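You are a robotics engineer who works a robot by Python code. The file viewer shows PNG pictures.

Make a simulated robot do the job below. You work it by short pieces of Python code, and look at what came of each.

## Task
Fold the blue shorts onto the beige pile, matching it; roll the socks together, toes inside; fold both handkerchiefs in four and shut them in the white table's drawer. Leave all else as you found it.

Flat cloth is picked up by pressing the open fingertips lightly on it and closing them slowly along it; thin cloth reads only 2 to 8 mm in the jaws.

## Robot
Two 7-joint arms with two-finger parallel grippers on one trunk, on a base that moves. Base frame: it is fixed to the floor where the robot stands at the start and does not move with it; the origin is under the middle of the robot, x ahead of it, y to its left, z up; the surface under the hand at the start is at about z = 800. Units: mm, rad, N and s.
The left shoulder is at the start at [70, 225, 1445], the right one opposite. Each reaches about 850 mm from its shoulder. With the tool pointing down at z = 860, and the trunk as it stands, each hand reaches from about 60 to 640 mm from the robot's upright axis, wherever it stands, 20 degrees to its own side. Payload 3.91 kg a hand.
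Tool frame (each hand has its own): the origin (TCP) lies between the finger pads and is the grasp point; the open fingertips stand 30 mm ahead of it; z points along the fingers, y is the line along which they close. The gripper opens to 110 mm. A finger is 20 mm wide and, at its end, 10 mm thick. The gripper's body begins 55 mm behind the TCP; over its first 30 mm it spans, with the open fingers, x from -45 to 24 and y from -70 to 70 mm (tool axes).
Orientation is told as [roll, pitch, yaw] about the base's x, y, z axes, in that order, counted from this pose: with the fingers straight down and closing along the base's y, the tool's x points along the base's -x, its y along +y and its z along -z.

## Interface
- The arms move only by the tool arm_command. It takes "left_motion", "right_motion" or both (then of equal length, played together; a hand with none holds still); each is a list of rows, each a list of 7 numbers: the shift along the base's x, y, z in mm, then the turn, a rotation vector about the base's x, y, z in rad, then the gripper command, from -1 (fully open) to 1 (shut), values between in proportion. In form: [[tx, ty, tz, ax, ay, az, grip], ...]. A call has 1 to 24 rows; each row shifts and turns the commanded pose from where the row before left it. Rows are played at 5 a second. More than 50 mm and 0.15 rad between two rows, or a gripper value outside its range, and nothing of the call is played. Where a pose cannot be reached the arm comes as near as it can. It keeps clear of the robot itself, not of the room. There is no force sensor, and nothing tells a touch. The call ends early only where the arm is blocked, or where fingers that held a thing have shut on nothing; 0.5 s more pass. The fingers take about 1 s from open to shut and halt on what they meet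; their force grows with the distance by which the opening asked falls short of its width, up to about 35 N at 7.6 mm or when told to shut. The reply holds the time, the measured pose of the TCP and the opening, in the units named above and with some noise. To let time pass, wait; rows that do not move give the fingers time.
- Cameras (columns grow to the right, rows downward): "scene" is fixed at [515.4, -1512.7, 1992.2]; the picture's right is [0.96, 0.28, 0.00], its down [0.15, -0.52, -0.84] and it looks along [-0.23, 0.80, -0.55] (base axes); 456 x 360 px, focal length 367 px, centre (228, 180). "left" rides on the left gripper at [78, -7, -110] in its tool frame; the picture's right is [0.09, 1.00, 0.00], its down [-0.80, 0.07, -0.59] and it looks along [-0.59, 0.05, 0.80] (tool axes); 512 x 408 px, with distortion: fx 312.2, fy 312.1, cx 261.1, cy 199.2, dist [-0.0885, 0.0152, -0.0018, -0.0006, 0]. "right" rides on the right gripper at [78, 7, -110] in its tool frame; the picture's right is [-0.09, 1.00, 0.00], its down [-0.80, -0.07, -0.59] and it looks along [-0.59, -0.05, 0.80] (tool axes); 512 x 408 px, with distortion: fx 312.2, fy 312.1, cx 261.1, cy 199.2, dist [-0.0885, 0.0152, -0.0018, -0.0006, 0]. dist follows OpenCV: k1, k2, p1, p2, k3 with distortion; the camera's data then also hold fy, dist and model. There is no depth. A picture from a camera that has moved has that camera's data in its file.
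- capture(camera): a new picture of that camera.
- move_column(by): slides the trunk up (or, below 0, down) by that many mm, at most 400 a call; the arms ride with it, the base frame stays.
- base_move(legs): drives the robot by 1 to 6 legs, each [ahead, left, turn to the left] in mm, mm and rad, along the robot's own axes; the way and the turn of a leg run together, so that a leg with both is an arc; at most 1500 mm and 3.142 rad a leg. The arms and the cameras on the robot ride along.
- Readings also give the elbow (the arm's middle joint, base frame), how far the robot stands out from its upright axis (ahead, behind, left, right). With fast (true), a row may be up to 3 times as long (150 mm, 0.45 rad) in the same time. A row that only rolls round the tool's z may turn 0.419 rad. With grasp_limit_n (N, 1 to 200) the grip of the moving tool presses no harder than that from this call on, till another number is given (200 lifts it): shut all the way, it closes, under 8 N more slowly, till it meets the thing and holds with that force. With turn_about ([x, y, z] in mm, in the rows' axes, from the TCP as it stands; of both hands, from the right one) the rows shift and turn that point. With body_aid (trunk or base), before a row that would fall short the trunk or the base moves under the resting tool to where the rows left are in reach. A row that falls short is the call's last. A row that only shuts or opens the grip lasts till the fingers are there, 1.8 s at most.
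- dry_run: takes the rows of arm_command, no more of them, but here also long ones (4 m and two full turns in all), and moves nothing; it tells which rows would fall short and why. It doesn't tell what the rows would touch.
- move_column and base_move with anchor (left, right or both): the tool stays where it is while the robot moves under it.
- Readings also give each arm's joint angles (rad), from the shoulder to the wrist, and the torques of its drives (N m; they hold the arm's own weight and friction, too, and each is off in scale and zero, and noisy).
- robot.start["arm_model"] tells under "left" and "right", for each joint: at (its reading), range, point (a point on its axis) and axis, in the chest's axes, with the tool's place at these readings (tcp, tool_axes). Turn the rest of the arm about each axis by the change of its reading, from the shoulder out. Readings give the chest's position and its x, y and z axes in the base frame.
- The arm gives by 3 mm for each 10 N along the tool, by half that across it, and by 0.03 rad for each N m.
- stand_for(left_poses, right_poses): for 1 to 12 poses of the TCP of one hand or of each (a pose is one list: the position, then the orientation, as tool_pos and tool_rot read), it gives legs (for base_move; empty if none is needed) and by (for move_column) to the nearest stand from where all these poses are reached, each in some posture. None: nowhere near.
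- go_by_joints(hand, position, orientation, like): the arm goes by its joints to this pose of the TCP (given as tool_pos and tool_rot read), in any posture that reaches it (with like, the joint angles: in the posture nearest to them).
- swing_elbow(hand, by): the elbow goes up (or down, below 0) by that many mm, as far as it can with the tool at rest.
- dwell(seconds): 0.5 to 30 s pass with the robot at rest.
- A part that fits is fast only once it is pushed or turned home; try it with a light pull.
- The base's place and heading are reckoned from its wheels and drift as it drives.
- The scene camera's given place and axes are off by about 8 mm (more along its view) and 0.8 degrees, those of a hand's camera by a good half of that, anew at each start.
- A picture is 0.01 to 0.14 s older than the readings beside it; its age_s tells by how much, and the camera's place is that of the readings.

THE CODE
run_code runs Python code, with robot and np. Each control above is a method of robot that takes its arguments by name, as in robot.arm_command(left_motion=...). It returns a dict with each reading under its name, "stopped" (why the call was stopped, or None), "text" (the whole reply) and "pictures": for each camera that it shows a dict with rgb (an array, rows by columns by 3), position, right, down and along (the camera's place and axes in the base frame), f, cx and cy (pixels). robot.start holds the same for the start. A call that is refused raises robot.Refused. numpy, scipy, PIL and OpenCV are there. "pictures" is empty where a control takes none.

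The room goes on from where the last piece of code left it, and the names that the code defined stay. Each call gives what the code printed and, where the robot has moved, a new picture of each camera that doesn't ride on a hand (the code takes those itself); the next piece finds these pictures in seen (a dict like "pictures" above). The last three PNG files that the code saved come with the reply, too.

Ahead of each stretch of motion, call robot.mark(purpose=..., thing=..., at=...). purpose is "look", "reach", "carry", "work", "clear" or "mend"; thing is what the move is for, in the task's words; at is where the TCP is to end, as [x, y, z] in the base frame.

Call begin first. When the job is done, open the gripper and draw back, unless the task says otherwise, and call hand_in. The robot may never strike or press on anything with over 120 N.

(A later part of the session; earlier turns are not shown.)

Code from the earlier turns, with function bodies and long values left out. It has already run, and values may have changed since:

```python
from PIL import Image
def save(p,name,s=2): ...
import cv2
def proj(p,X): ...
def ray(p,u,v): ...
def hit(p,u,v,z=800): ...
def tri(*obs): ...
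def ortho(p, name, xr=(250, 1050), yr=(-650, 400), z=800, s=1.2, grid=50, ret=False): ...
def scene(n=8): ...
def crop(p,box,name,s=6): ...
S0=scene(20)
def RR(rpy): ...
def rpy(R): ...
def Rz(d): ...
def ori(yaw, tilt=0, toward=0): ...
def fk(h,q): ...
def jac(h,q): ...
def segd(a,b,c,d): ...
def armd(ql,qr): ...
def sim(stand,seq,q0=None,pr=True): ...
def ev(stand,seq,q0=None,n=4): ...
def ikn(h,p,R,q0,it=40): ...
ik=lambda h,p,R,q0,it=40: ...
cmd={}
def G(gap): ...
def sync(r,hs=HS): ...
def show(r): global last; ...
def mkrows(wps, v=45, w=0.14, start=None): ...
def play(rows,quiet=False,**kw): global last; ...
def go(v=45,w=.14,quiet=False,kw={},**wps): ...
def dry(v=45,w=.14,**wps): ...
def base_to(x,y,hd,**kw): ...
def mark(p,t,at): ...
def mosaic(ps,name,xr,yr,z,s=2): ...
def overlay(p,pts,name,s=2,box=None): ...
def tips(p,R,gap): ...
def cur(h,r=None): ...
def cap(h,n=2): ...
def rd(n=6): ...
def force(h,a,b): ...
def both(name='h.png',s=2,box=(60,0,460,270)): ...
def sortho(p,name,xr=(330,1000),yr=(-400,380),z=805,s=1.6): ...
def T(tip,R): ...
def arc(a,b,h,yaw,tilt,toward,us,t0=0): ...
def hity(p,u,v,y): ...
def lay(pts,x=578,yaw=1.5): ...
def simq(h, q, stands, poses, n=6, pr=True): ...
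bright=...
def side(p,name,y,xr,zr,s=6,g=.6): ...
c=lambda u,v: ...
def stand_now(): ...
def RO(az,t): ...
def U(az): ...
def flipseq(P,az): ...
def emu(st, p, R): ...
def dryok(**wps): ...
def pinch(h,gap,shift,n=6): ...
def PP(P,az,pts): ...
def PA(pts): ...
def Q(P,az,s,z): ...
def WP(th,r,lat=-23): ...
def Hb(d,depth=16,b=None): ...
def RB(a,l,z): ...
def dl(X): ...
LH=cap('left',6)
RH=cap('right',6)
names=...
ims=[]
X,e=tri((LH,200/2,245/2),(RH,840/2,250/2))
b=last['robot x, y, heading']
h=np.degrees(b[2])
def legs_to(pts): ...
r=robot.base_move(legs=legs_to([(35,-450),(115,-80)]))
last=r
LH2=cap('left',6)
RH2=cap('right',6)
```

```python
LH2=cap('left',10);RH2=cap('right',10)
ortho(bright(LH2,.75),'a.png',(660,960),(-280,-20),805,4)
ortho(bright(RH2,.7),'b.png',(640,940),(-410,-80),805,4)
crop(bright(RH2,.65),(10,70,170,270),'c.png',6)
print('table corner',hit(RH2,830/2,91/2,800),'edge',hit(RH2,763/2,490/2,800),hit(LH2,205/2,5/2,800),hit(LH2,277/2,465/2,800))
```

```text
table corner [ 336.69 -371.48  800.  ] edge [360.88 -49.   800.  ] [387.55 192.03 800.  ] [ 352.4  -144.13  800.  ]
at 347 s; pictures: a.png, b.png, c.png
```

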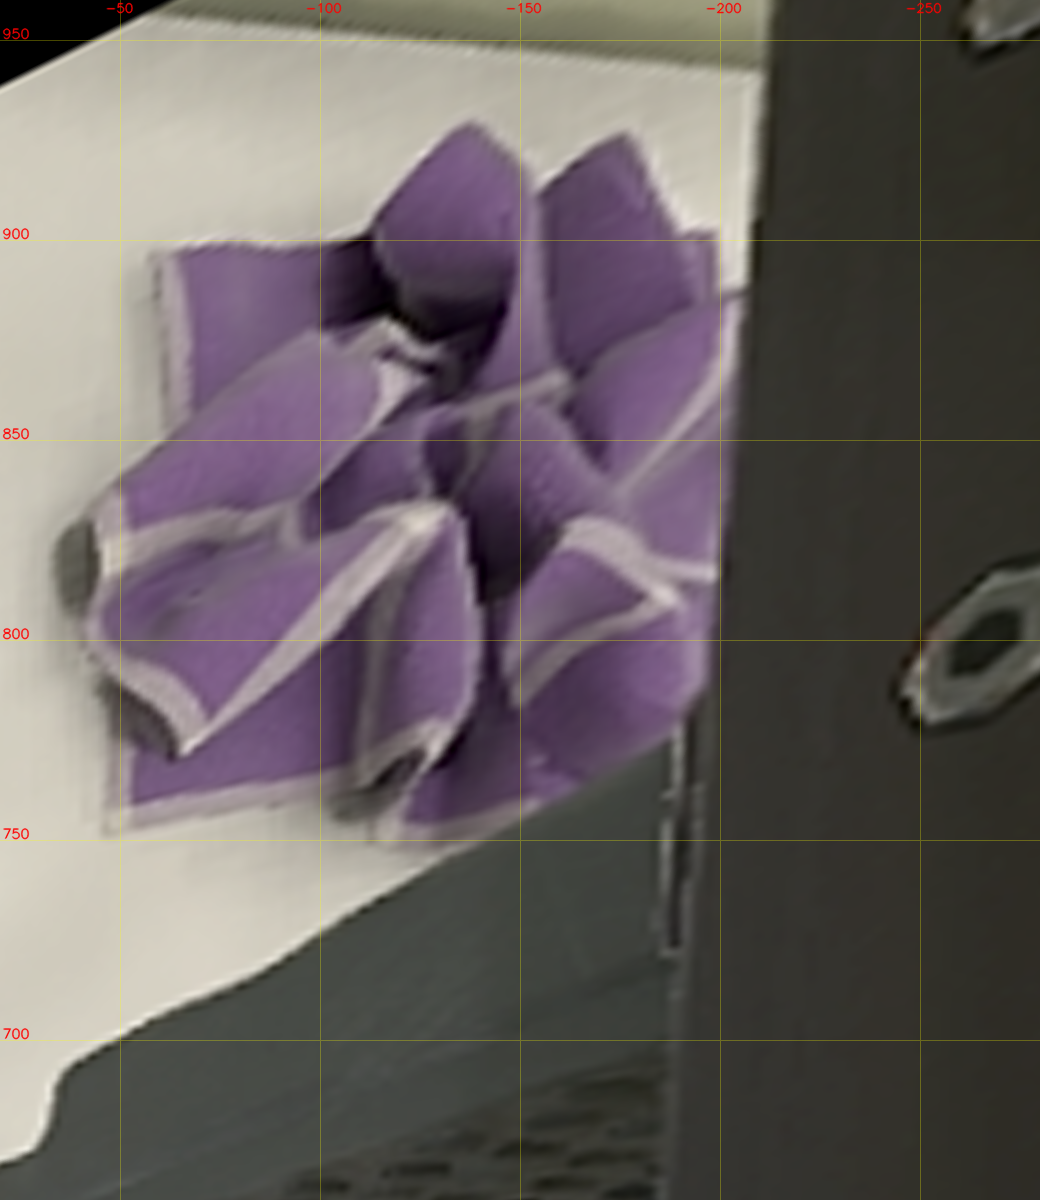

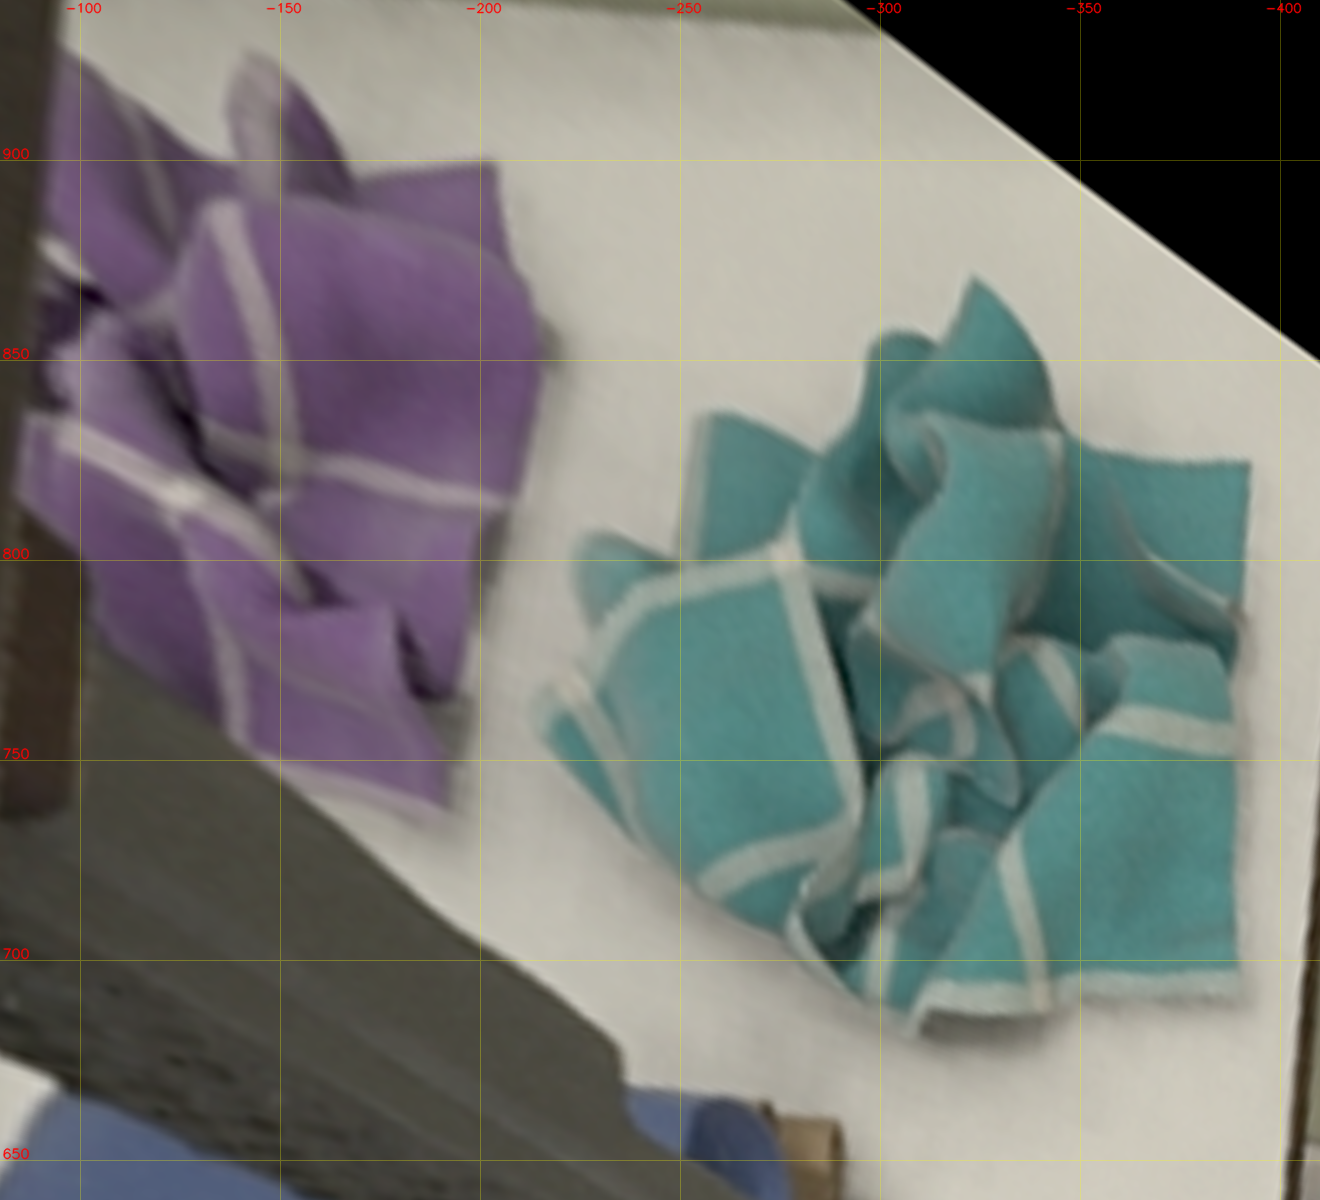

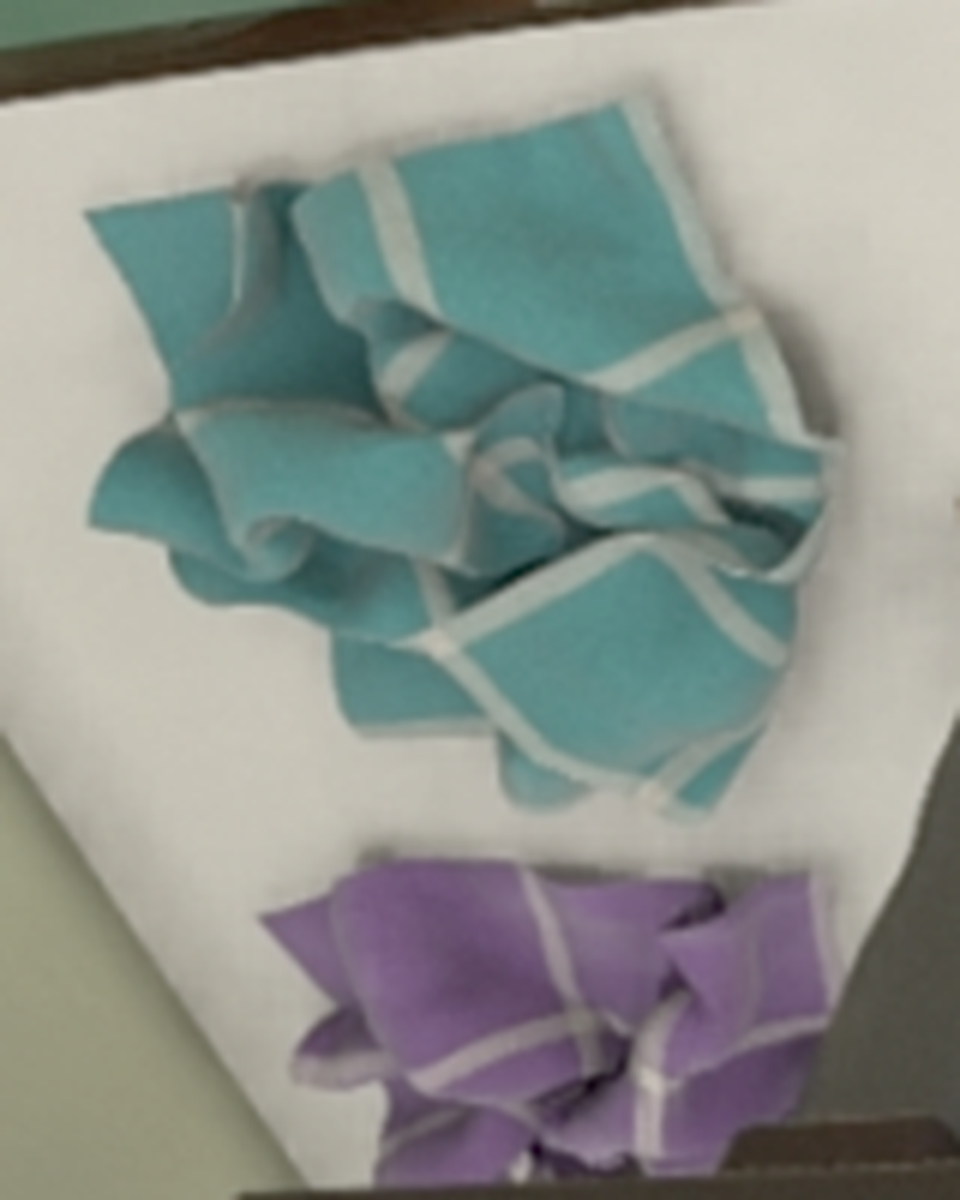

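```python
RLp=ori(-85,8,95);RRp=ori(80,8,-100)
pl=np.array([772,-57,800.]);pr=np.array([756,-182.5,800.])
hl=[(T(pl+[0,6,290],RLp),RLp,G(26))];hr=[(T(pr+[0,-6,290],RRp),RRp,G(26))]
print(dryok(left=hl,right=hr))
s0=stand_now()
for dz in (-180,-220):
    st=(s0[0],s0[1],s0[2],s0[3]+dz)
    print(dz,dryok(left=hl+[emu(st,T(pl,RLp),RLp)],right=hr+[emu(st,T(pr,RRp),RRp)])[:400])
o=simq('left',last['left_joint angles'],[s0,st],[hl[0][:2],(T(pl,RLp),RLp)],n=10)
o=simq('right',last['right_joint angles'],[s0,st],[hr[0][:2],(T(pr,RRp),RRp)],n=10)
```

```text
every row is in reach
-180 every row is in reach
-220 every row is in reach
   (121.7, -96.8, np.float64(-4.870141258611998), 1446.0) [ 0.75 -0.19 -0.05  1.04  0.16 -1.76 -1.39] e=0,0
   (121.7, -96.8, np.float64(-4.870141258611998), 1226.0) [ 0.73 -0.19 -0.01  0.88  0.02 -1.58 -1.29] e=0,0
   (121.7, -96.8, np.float64(-4.870141258611998), 1446.0) [ 1.65 -0.04 -2.24  0.71 -1.02  0.63  1.01] e=0,0
   (121.7, -96.8, np.float64(-4.870141258611998), 1226.0) [ 1.48 -0.14 -2.35  0.51 -0.91  0.67  1.02] e=0,0
at 347 s; pictures: scene
```

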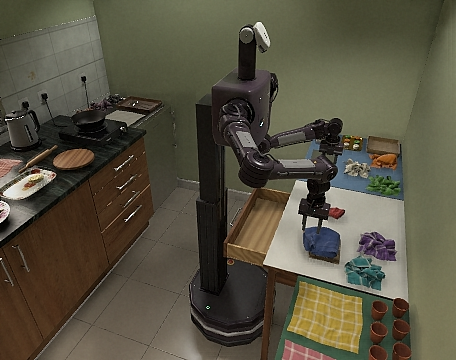

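```python
like=[0.75,-0.15,-0.05,1.0,0.16,-1.76,-1.39]
o=simq('right',like,[s0],[hr[0][:2]],n=4);qt=o[0][0];q0=np.array(last['right_joint angles'])
for u in np.linspace(0,1,9):
    p,R,_,_=fk('right',q0+(qt-q0)*u);print(round(u,2),Rz(s0[2])@p+last['chest position'],Rz(s0[2])@R[:,2])
```

```text
(121.7, -96.8, np.float64(-4.870141258611998), 1446.0) [ 0.78 -0.26 -0.1   0.97  0.12 -1.73 -1.35] e=0,0
0.0 [ 515.65 -388.91 1079.13] [ 0.  0. -1.]
0.12 [ 636.78 -318.09 1119.95] [ 0.35  0.09 -0.93]
0.25 [ 731.69 -253.09 1186.96] [ 0.62  0.16 -0.77]
0.38 [ 799.   -214.77 1259.13] [ 0.8   0.14 -0.59]
0.5 [ 842.28 -210.11 1310.03] [ 0.87  0.05 -0.49]
0.62 [ 863.51 -228.18 1318.  ] [ 0.84 -0.08 -0.54]
0.75 [ 859.46 -245.42 1276.81] [ 0.69 -0.15 -0.71]
0.88 [ 824.04 -237.63 1200.68] [ 0.41 -0.07 -0.91]
1.0 [ 754.95 -192.17 1119.71] [ 0.02  0.14 -0.99]
at 347 s; pictures: none, as the robot has not moved
```

```python
mark('reach','handkerchiefs',T(pr,RRp))
r=robot.swing_elbow(hand='right',by=-250);show(r);last=r;print(r['right_elbow'])
print(dryok(left=hl,right=hr))
r=go(left=hl,right=hr)
r=robot.move_column(by=-215);sync(r);show(r);last=r
LP=cap('left',6);RP=cap('right',6)
ortho(bright(LP,.75),'a.png',(700,900),(-220,-10),802,5)
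ortho(bright(RP,.7),'b.png',(700,900),(-240,-30),802,5)
```

```text
t 347.7 stopped None base [121.4, -86.9, -0.085] chest [127.4, -89.5, 1446.4]
  left [ 561.5  135.1 1075.5] rpy [  0.1   0.  -95. ] gap 43.8 err [ 0.6  2.7 -0.7] 0.1 q [-0.03 -0.1   0.2   2.01 -0.23 -1.97 -1.56] tq [ 7.64  0.73 -0.89  7.23 -0.02  0.02 -0.01]
  right [ 518.2 -383.7 1077.2] rpy [ 0.2 -0.1 85. ] gap 45.1 err [0.8 3.1 1.7] 0.1 q [ 1.15  1.03 -1.39  1.88 -1.45 -0.26  0.81] tq [14.39  2.62  7.49  1.36  0.03 -0.03  0.02]
[309.0, -578.0, 1379.0]
every row is in reach
t 350.3 stopped None base [121.4, -86.9, -0.085] chest [130.4, -89.1, 1446.0]
  left [ 773.2  -44.6 1119.8] rpy [ -0.1  -8.  -85.1] gap 25.7 err [1.6 2.2 0.1] 0.2 q [ 0.73 -0.2  -0.    1.08 -0.05 -1.78 -1.22] tq [17.98 -2.95 -1.15  7.69 -0.14  0.04 -0.01]
  right [ 756.1 -191.4 1121.2] rpy [ 0.  -7.9 79.8] gap 26.0 err [0.8 1.2 1.5] 0.2 q [ 1.59  0.01 -1.99  0.67 -1.2   0.43  0.84] tq [23.32 -0.12  4.07 -2.76  0.12  0.19 -0.05]
t 353.4 stopped None base [121.4, -86.9, -0.085] chest [129.2, -88.6, 1231.5]
  left [772.7 -44.9 906.1] rpy [ -0.1  -8.1 -85.1] gap 25.7 err [0. 0. 0.] 0.0 q [ 0.74 -0.2  -0.02  1.07  0.   -1.78 -1.26] tq [17.47 -2.56 -0.92  7.43 -0.09  0.09 -0.03]
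  right [ 755.1 -191.2  906.2] rpy [ 0.  -7.8 79.8] gap 26.0 err [0. 0. 0.] 0.0 q [ 1.59  0.   -2.    0.67 -1.2   0.43  0.84] tq [22.79  0.15  4.23 -2.64  0.24  0.15 -0.05]
at 353 s; pictures: scene, a.png, b.png
```

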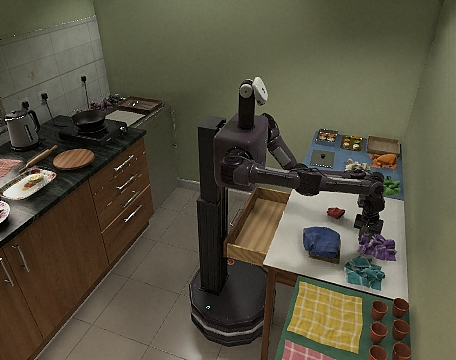

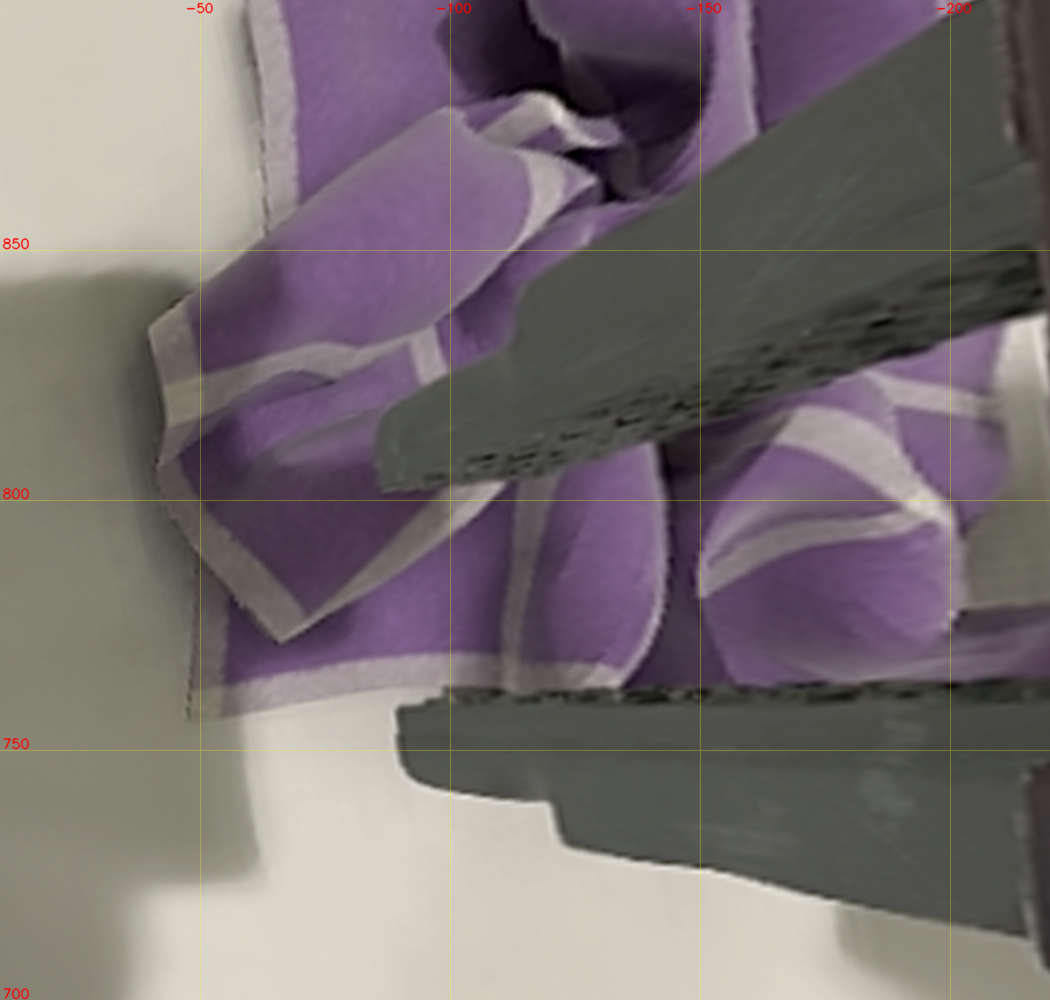

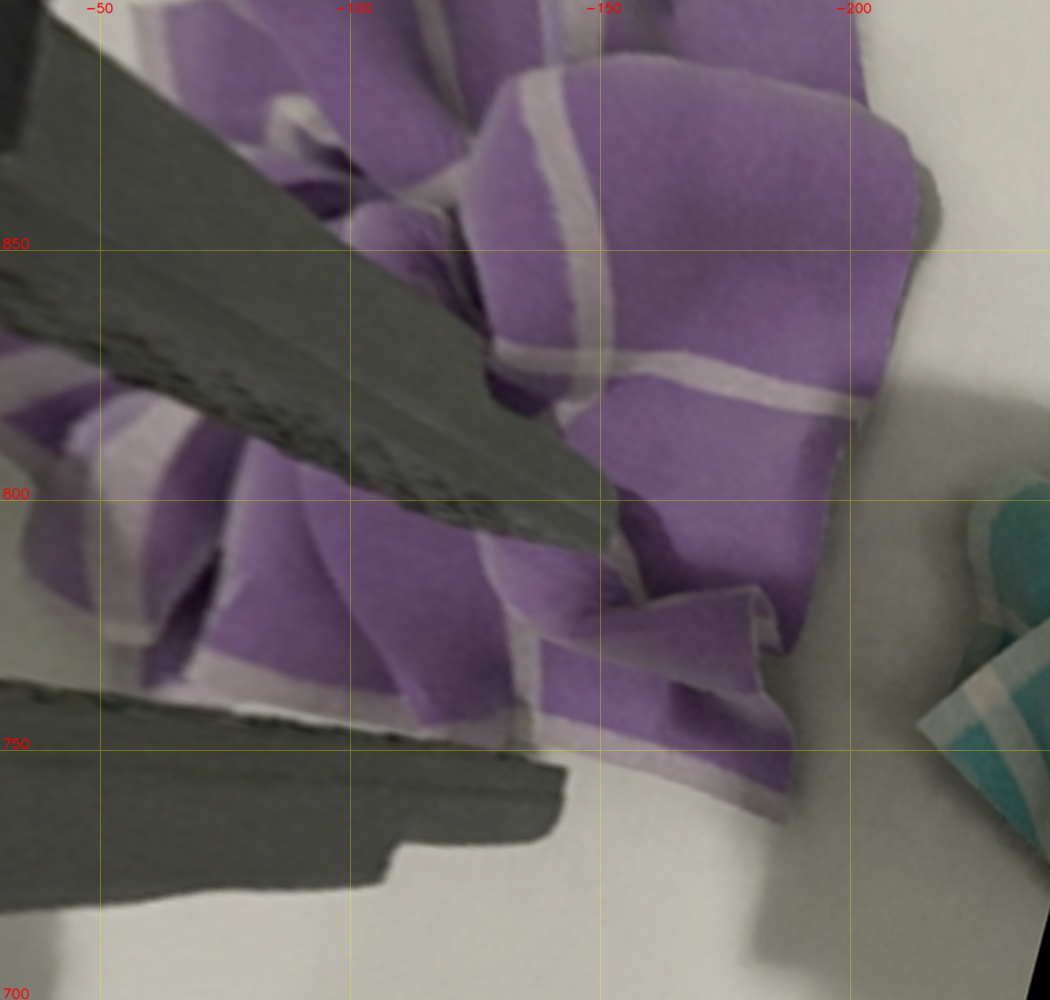

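```python
RLp=ori(11);RRp=ori(76,16,-104)
pl=np.array([763.3,-66,800.]);pr=np.array([735,-187,800.])+U(-14)*13+U(76)*16
print(pr)
Z=np.array([0,0,1.])
wl=[(T(pl+Z*40,RLp),RLp,G(24)),(T(pl+Z*12,RLp),RLp,G(24))]
wr=[(T(pr+Z*42,RRp),RRp,G(20)),(T(pr+Z*14,RRp),RRp,G(20))]
print(dryok(left=wl+[(T(pl,RLp),RLp,None)],right=wr+[(T(pr,RRp),RRp,None)]))
mark('reach','handkerchiefs',T(pl,RLp));r0=go(left=wl,right=wr)
LP=cap('left',4);RP=cap('right',4)
crop(bright(LP,.75),(150,40,390,240),'a.png',4);crop(bright(RP,.7),(150,40,390,240),'b.png',4)
```

```text
[ 751.48 -174.62  800.  ]
every row is in reach
STOPPED time_s: 356.1
left_tool_pos: [766.2, -57.9, 880.1]
left_tool_rot: [-0.028, -0.044, -0.356]
left_finger_gap: 25.7
left_joint angles: [0.773, -0.19, -0.284, 0.946, 0.665, -1.716, -0.593]
left_joint torques: [18.35, -4.04, 0.15, 7.43, -0.15, 0.03, 0.03]
left_elbow: [424.0, 50.0, 1034.0]
right_tool_pos: [751.4, -184.9, 882.9]
right_tool_rot: [-0.004, -0.232, 1.356]
right_finger_gap: 23.1
right_joint angles: [1.534, 0.101, -1.908, 0.777, -1.11, 0.358, 0.895]
right_joint torques: [22.81, 0.03, 5.09, -2.03, 0.25, 0.22, -0.05]
right_elbow: [471.0, -355.0, 1213.0]
left joints allow a turn about the tool's z of: [4.363, 0.0]
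right joints allow a turn about the tool's z of: [2.618, -4.363]
trunk travel left (down, up): [-725.0, 215.0]
robot x, y, heading: [121.4, -86.9, -0.085]
stands out: [690.0, 260.0, 290.0, 320.0]
chest position: [129.2, -88.4, 1230.3]
chest axes: [[0.9964, -0.0841, -0.0052], [0.0841, 0.9965, -0.0003], [0.0052, -0.0002, 1.0]]
stopped in row 11 (left hand): the arm was blocked (arm near the robot's body); the commanded pose is now the measured one
t 356.1 stopped stopped in row 11 (left hand): the arm was blocked (arm near the robot's body); the commanded pose is now the measured one base [121.4, -86.9, -0.085] chest [129.2, -88.4, 1230.3]
  left [766.2 -57.9 880.1] rpy [ -1.6  -2.5 -20.4] gap 25.7 err [ 2.9  8.1 38.1] 31.6 q [ 0.77 -0.19 -0.28  0.95  0.67 -1.72 -0.59] tq [18.35 -4.04  0.15  7.43 -0.15  0.03  0.03]
  right [ 751.4 -184.9  882.9] rpy [ -0.2 -13.3  77.7] gap 23.1 err [ 1.9 -2.3 40.1] 3.2 q [ 1.53  0.1  -1.91  0.78 -1.11  0.36  0.9 ] tq [22.81  0.03  5.09 -2.03  0.25  0.22 -0.05]
at 356 s; pictures: scene, a.png, b.png
```

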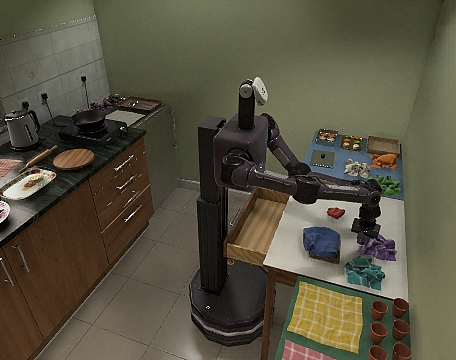

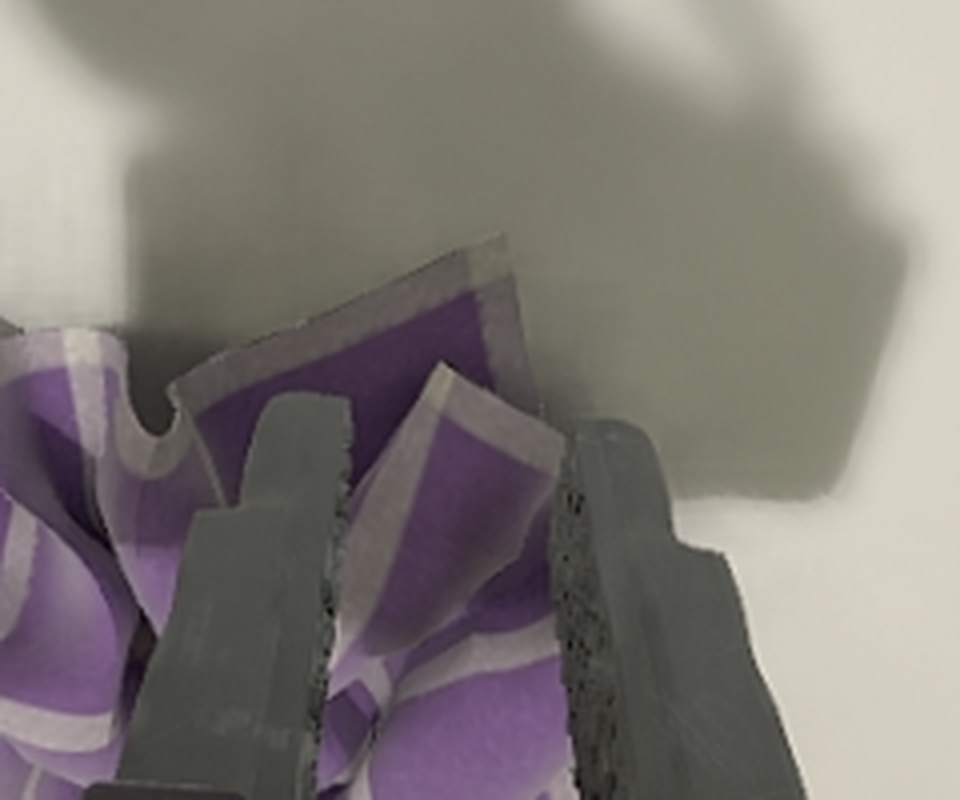

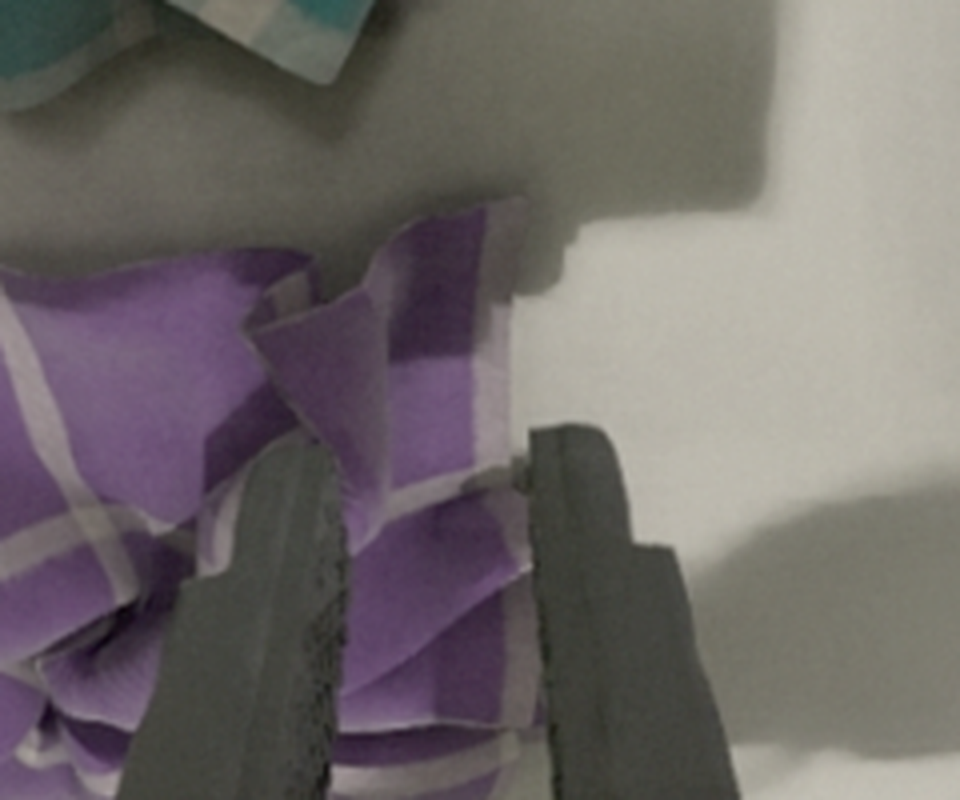

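```python
def sq(h,n=7,g0=None):
    # slow symmetric close in place
    g=cmd[h][2];return [(None,None,G(13),max(2,n-4)),(None,None,1,4),(None,None,1,2)]
print(tri((RP,150+527/4,40+197/4),(RH2,10+822/6,70+868/6)))
mark('reach','handkerchiefs',T(pr,RRp))
r0=go(left=[([766,-42,884],None,G(24))],right=[(T(pr+Z*12,RRp),RRp,G(20))],quiet=True)
r1=go(right=[(T(pr+Z*1.0,RRp),RRp,G(20),3),(None,None,None,1)]);print(force('right',r0,r1))
RP=cap('right',4);crop(bright(RP,.7),(170,70,370,220),'b.png',5)
```

```text
(array([ 735.62, -187.42,  801.34]), [array([-0.9, -1.8]), array([0.3, 0.7])])
t 359.0 stopped None base [121.4, -86.9, -0.085] chest [129.1, -88.8, 1230.4]
  left [765.3 -42.1 886.4] rpy [ -1.6  -2.5 -20.4] gap 25.7 err [-0.7 -0.1  2.4] 0.0 q [ 0.76 -0.15 -0.29  1.    0.67 -1.75 -0.61] tq [17.89 -3.42  0.27  7.38 -0.06 -0.02 -0.02]
  right [ 751.  -180.8  832.4] rpy [ -0.1 -15.9  75.8] gap 20.0 err [1.5 1.8 2.6] 0.3 q [ 1.42  0.08 -1.9   0.7  -1.01  0.34  0.89] tq [21.63 -0.15  4.36 -1.68  0.28  0.12 -0.04]
[ 0.47 -0.37 -1.63]
at 359 s; pictures: scene, b.png
```

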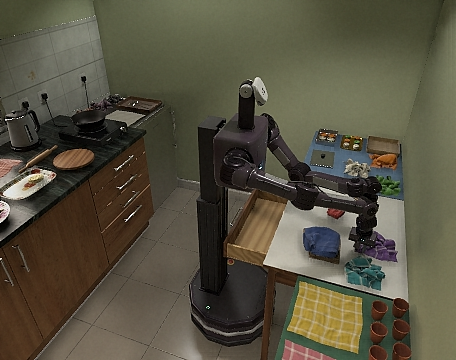

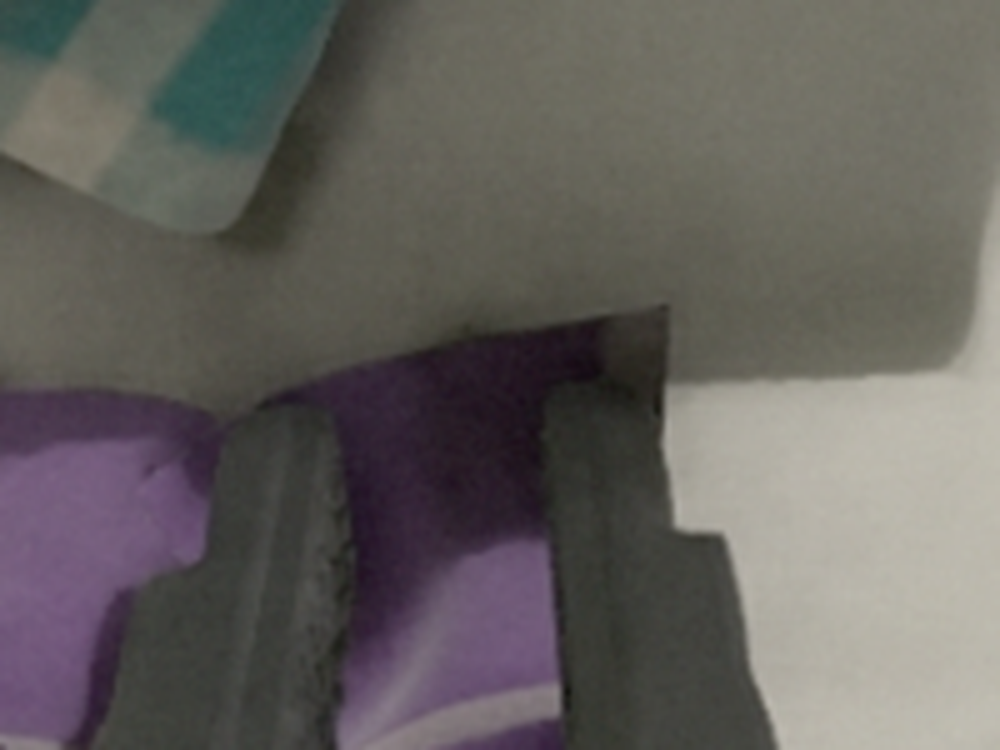

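```python
mark('work','handkerchiefs',T(pr+Z*25,RRp))
p0=T(pr-Z*.5,RRp)
r1=go(right=[(p0,RRp,G(20)),(None,None,G(13),2),(None,None,1,2),(p0+Z*.3,None,1,4)]);print(force('right',r0,r1))
RRq=ori(78,30,-102);prq=pr+[0,-8,32]
r2=go(right=[(T(pr+[0,0,12],RRp),RRp,1),(T(prq,RRq),RRq,1)],v=20)
RP=cap('right',4);crop(bright(RP,.7),(130,30,410,240),'b.png',4)
LP=cap('left',4);crop(bright(LP,.75),(100,40,390,240),'a.png',4);ortho(bright(LP,.75),'o.png',(720,840),(-150,-10),801,7)
```

```text
t 361.6 stopped None base [121.4, -86.9, -0.085] chest [128.6, -88.7, 1230.4]
  left [765.2 -42.1 886.5] rpy [ -1.6  -2.5 -20.4] gap 25.7 err [-0.8 -0.1  2.5] 0.0 q [ 0.76 -0.15 -0.29  1.    0.66 -1.75 -0.61] tq [17.83 -3.08 -0.04  7.63 -0.04 -0.04 -0.01]
  right [ 751.1 -180.7  832.2] rpy [ -0.2 -16.1  75.9] gap 0.0 err [1.6 1.9 3.6] 0.2 q [ 1.42  0.08 -1.9   0.69 -1.01  0.34  0.88] tq [20.23  0.32  3.72 -1.08  0.2  -0.02 -0.01]
[-0.3  -0.86 -3.64]
t 362.8 stopped None base [121.4, -86.9, -0.085] chest [129.4, -88.7, 1230.3]
  left [765.6 -42.1 886.2] rpy [ -1.6  -2.5 -20.4] gap 25.7 err [-0.4 -0.1  2.2] 0.0 q [ 0.76 -0.15 -0.29  1.    0.67 -1.75 -0.61] tq [17.86 -3.13  0.18  7.85 -0.05 -0.07  0.02]
  right [ 749.3 -195.3  860.1] rpy [  0.  -30.2  78.1] gap 0.0 err [0.9 2.  2.1] 0.2 q [ 1.4   0.33 -1.75  0.92 -0.91  0.4   0.81] tq [22.56  0.24  6.7  -0.39  0.68  0.3   0.04]
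at 363 s; pictures: scene, b.png, a.png, o.png
```

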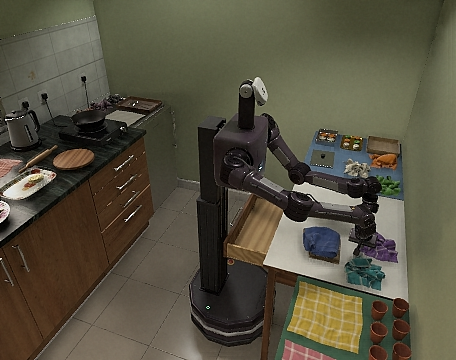

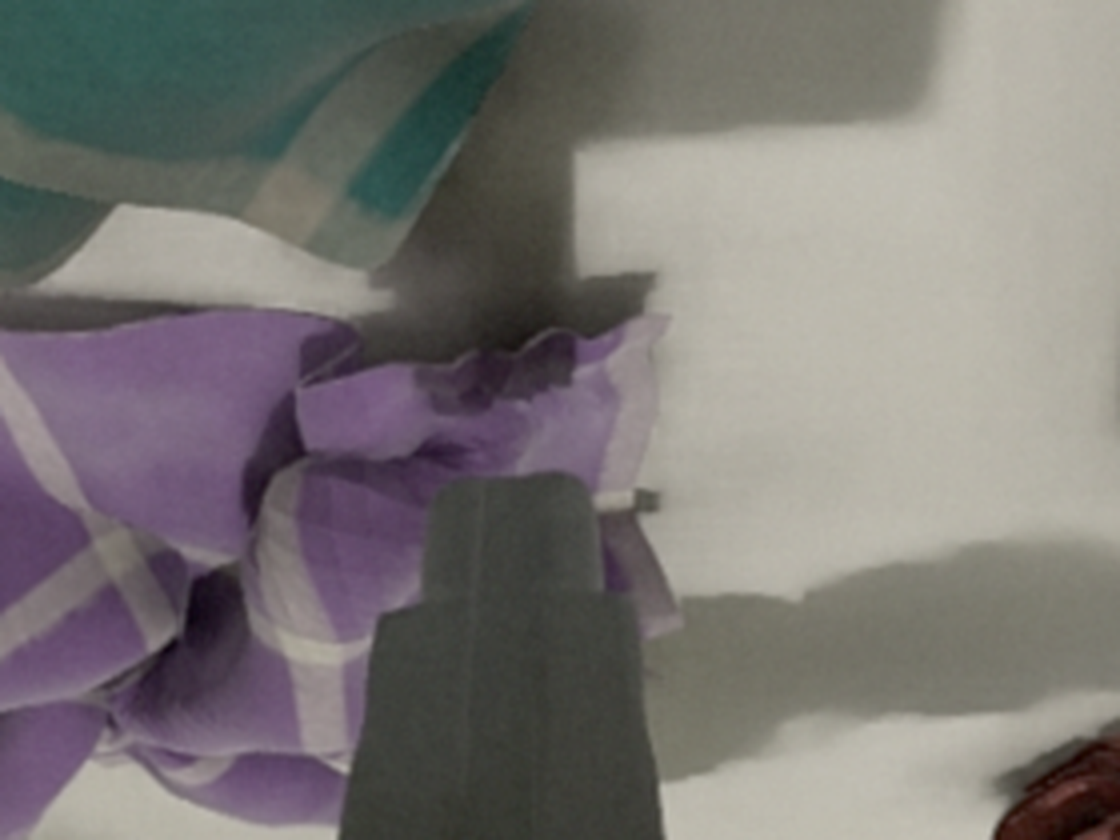

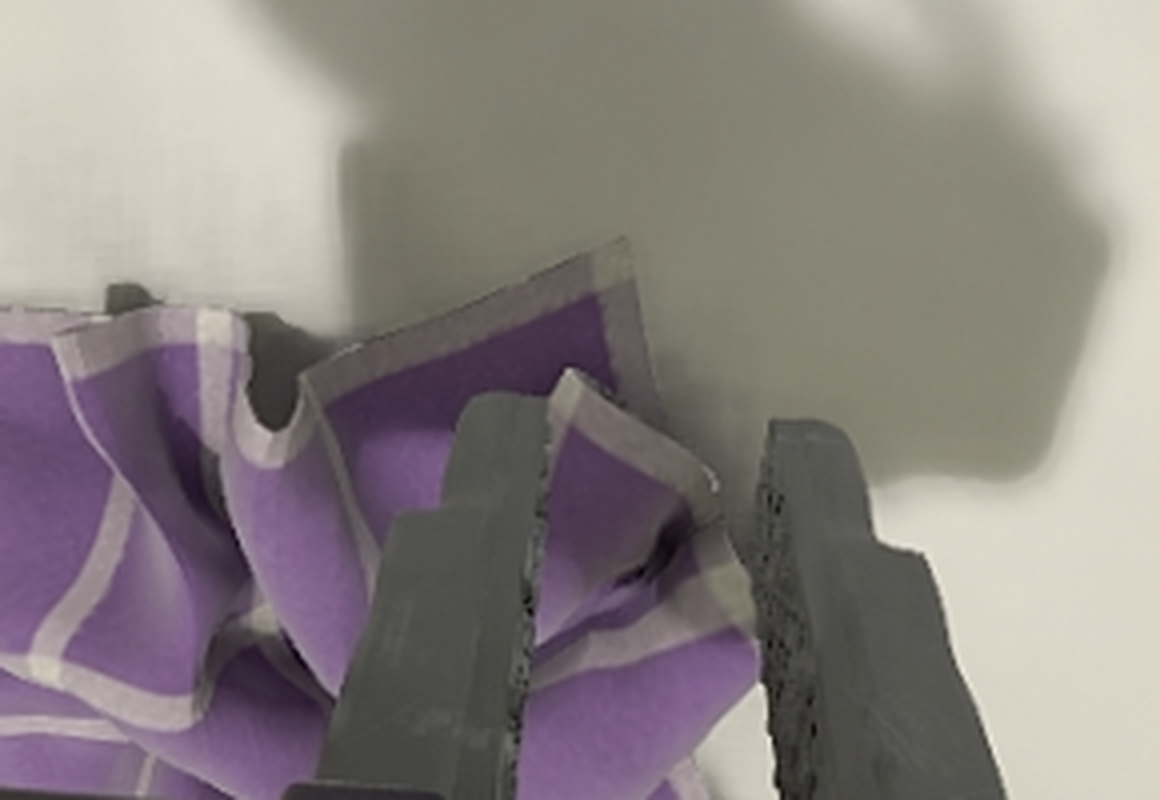

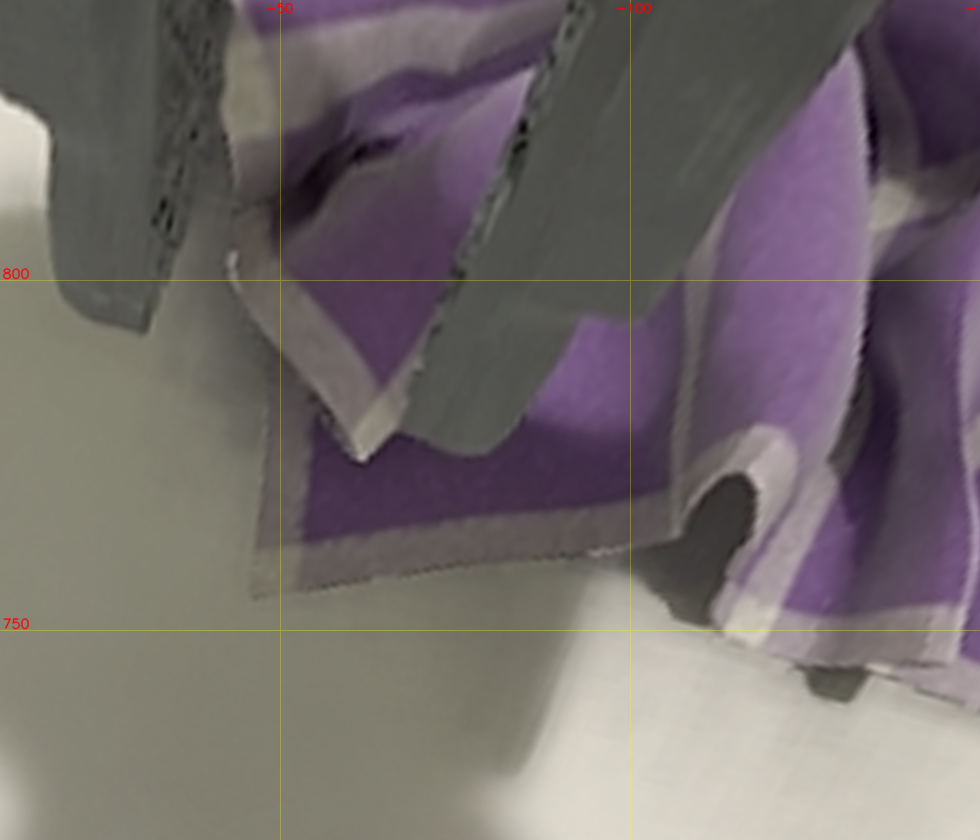

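```python
RLp=ori(7.5);pl=np.array([762.5,-70.3,800.])
mark('reach','handkerchiefs',T(pl,RLp))
r0=go(left=[(T(pl+[0,8,40],RLp),RLp,G(36)),(T(pl+Z*10,RLp),RLp,G(36))],right=[(T(pr+[-2,-22,50],RRq),RRq,G(36))])
if not r0['stopped']:
    off=np.array(r0['left_tool_pos'])-cmd['left'][0]
    p0=T(pl+Z*(-1.0),RLp)-off
    r1=go(left=[(p0,RLp,G(36),3),(None,None,None,1)]);print(force('left',r0,r1))
    LP=cap('left',4);crop(bright(LP,.75),(150,60,390,230),'a.png',4)
```

```text
STOPPED time_s: 363.9
left_tool_pos: [765.3, -43.4, 885.6]
left_tool_rot: [-0.028, -0.042, -0.339]
left_finger_gap: 29.7
left_joint angles: [0.777, -0.164, -0.307, 0.963, 0.777, -1.749, -0.686]
left_joint torques: [17.7, -3.58, 0.53, 7.24, -0.16, 0.02, -0.01]
left_elbow: [426.0, 57.0, 1034.0]
right_tool_pos: [749.3, -195.9, 861.3]
right_tool_rot: [0.002, -0.527, 1.361]
right_finger_gap: 18.0
right_joint angles: [1.401, 0.325, -1.752, 0.913, -0.911, 0.398, 0.806]
right_joint torques: [23.02, 0.09, 6.66, -0.36, 0.58, 0.45, -0.01]
right_elbow: [452.0, -419.0, 1178.0]
left joints allow a turn about the tool's z of: [4.363, 0.0]
right joints allow a turn about the tool's z of: [2.793, -4.538]
trunk travel left (down, up): [-726.0, 214.0]
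robot x, y, heading: [121.4, -86.9, -0.085]
stands out: [690.0, 260.0, 290.0, 380.0]
chest position: [129.3, -88.9, 1230.7]
chest axes: [[0.9964, -0.0842, -0.0054], [0.0842, 0.9965, 0.0001], [0.0053, -0.0006, 1.0]]
stopped in row 2 (left hand): the arm was blocked (arm near the robot's body); the commanded pose is now the measured one
t 363.9 stopped stopped in row 2 (left hand): the arm was blocked (arm near the robot's body); the commanded pose is now the measured one base [121.4, -86.9, -0.085] chest [129.3, -88.9, 1230.7]
  left [765.3 -43.4 885.6] rpy [ -1.6  -2.4 -19.4] gap 29.7 err [ 2.8 26.9 45.6] 27.1 q [ 0.78 -0.16 -0.31  0.96  0.78 -1.75 -0.69] tq [17.7  -3.58  0.53  7.24 -0.16  0.02 -0.01]
  right [ 749.3 -195.9  861.3] rpy [  0.1 -30.2  78. ] gap 18.0 err [  2.9  15.4 -14.7] 0.2 q [ 1.4   0.33 -1.75  0.91 -0.91  0.4   0.81] tq [23.02  0.09  6.66 -0.36  0.58  0.45 -0.01]
at 364 s; pictures: scene
```

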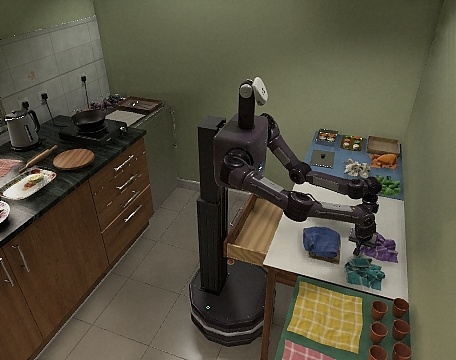

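```python
wl=[(T(pl+[0,14,40],ori(-15,14,185)),ori(-15,14,185),G(36)),(T(pl+[0,3,26],ori(7.5,10,187)),ori(7.5,10,187),G(36)),(T(pl+Z*8,RLp),RLp,G(36))]
o=simq('left',last['left_joint angles'] if False else r0['left_joint angles'],[stand_now()]*4,[w[:2] for w in wl]+[(T(pl,RLp),RLp)])
rr=dry(left=wl+[(T(pl,RLp),RLp,None)])
```

```text
(124.30000000000001, -92.9, np.float64(-4.870141258611998), 1230.7) [ 0.59 -0.11 -0.41  1.2   0.57 -1.58 -0.33] e=0,0
   (124.30000000000001, -92.9, np.float64(-4.870141258611998), 1230.7) [ 0.63 -0.15 -0.37  1.09  0.46 -1.59  0.15] e=0,0
   (124.30000000000001, -92.9, np.float64(-4.870141258611998), 1230.7) [ 0.75 -0.2  -0.22  0.84  0.2  -1.62  0.31] e=0,0
   (124.30000000000001, -92.9, np.float64(-4.870141258611998), 1230.7) [ 0.75 -0.19 -0.2   0.83  0.05 -1.6   0.44] e=0,0
every row is in reach
at 364 s; pictures: scene
```

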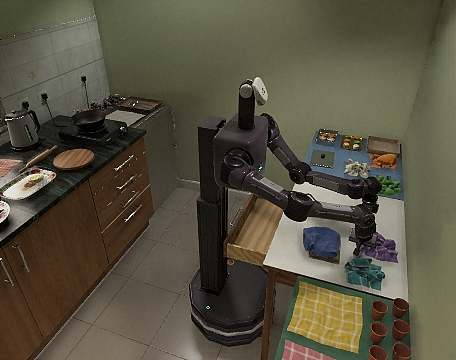

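```python
r0=go(left=wl,right=[(T(pr+[-2,-22,50],RRq),RRq,G(36))])
if not r0['stopped']:
    off=np.array(r0['left_tool_pos'])-cmd['left'][0]
    p0=T(pl+Z*(-1.0),RLp)-off
    r1=go(left=[(p0,RLp,G(36),3),(None,None,None,1)]);print(force('left',r0,r1))
    LP=cap('left',4);crop(bright(LP,.75),(150,60,390,230),'a.png',4)
```

```text
t 366.4 stopped None base [121.4, -86.9, -0.085] chest [129.3, -89.7, 1230.6]
  left [763.2 -69.2 837.3] rpy [0.1 0.1 7.6] gap 35.6 err [ 0.7  1.1 -0.7] 0.2 q [ 0.85 -0.29 -0.21  0.67  0.86 -1.54 -0.29] tq [17.88 -3.76 -0.98  7.85  0.   -0.1  -0.03]
  right [ 746.4 -211.8  874.9] rpy [ -0.2 -29.9  78.1] gap 36.1 err [ 0.  -0.5 -1.1] 0.2 q [ 1.43  0.38 -1.74  0.97 -0.94  0.39  0.81] tq [22.06  0.09  7.4  -0.45  0.76  0.42 -0.04]
t 367.5 stopped None base [121.4, -86.9, -0.085] chest [128.3, -89.7, 1231.3]
  left [762.7 -70.9 831.5] rpy [0.  0.  7.6] gap 35.6 err [0.9 0.5 1.8] 0.1 q [ 0.83 -0.28 -0.21  0.68  0.78 -1.53 -0.21] tq [16.37 -3.77 -0.23  5.97 -0.13  0.14  0.03]
  right [ 746.4 -211.7  875.3] rpy [ -0.2 -29.9  78.1] gap 36.1 err [ 0.  -0.4 -0.7] 0.2 q [ 1.43  0.38 -1.74  0.96 -0.94  0.39  0.8 ] tq [22.85  0.07  7.11 -0.62  0.57  0.43  0.01]
[ 2.2  -0.93 -5.01]
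at 368 s; pictures: scene, a.png
```

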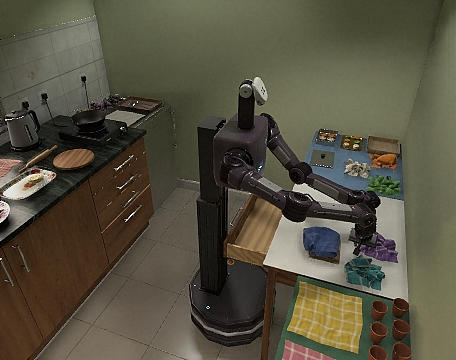

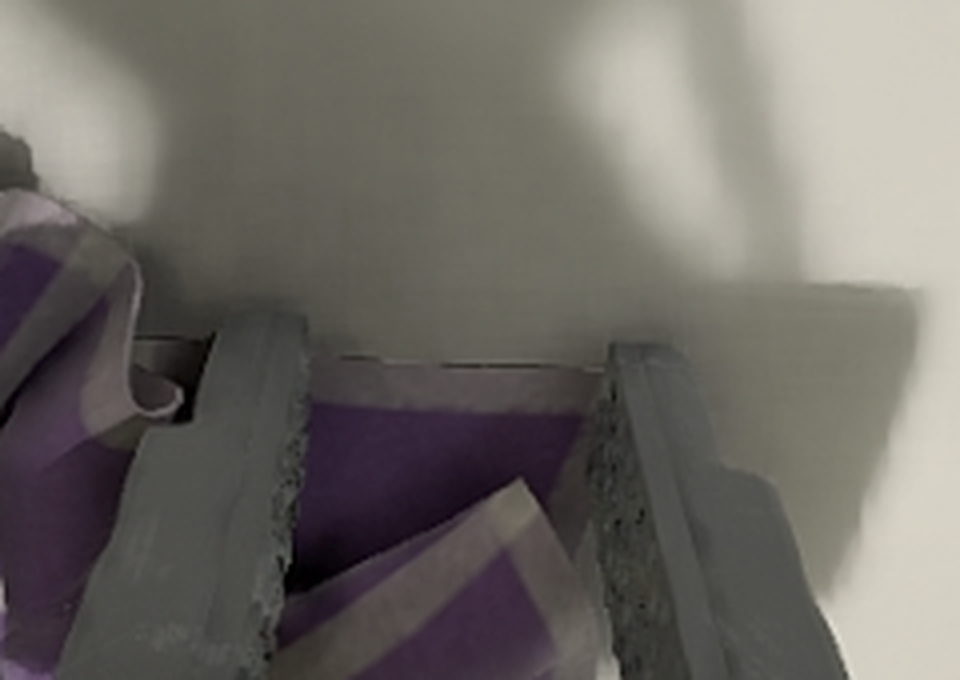

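```python
mark('work','handkerchiefs',T(pl+Z*25,RLp))
r1=go(left=[(None,None,G(14),6),(None,None,1,3),(None,None,1,3)]);print(force('left',r0,r1))
LP=cap('left',4);crop(bright(LP,.75),(150,60,390,230),'a.png',4)
```

```text
t 372.3 stopped None base [121.4, -86.9, -0.085] chest [128.6, -89.6, 1231.2]
  left [762.7 -71.1 831.4] rpy [-0.2 -0.3  7.4] gap 1.8 err [0.9 0.3 1.7] 0.4 q [ 0.83 -0.28 -0.21  0.69  0.78 -1.53 -0.22] tq [15.44 -3.61 -0.56  6.02 -0.04 -0.13 -0.02]
  right [ 746.8 -211.6  875.5] rpy [ -0.2 -29.9  78.1] gap 36.1 err [ 0.4 -0.3 -0.5] 0.2 q [ 1.43  0.38 -1.74  0.96 -0.94  0.39  0.8 ] tq [22.39  0.54  7.04 -0.1   0.7   0.35  0.02]
[ 0.27 -0.48 -4.83]
at 372 s; pictures: scene, a.png
```

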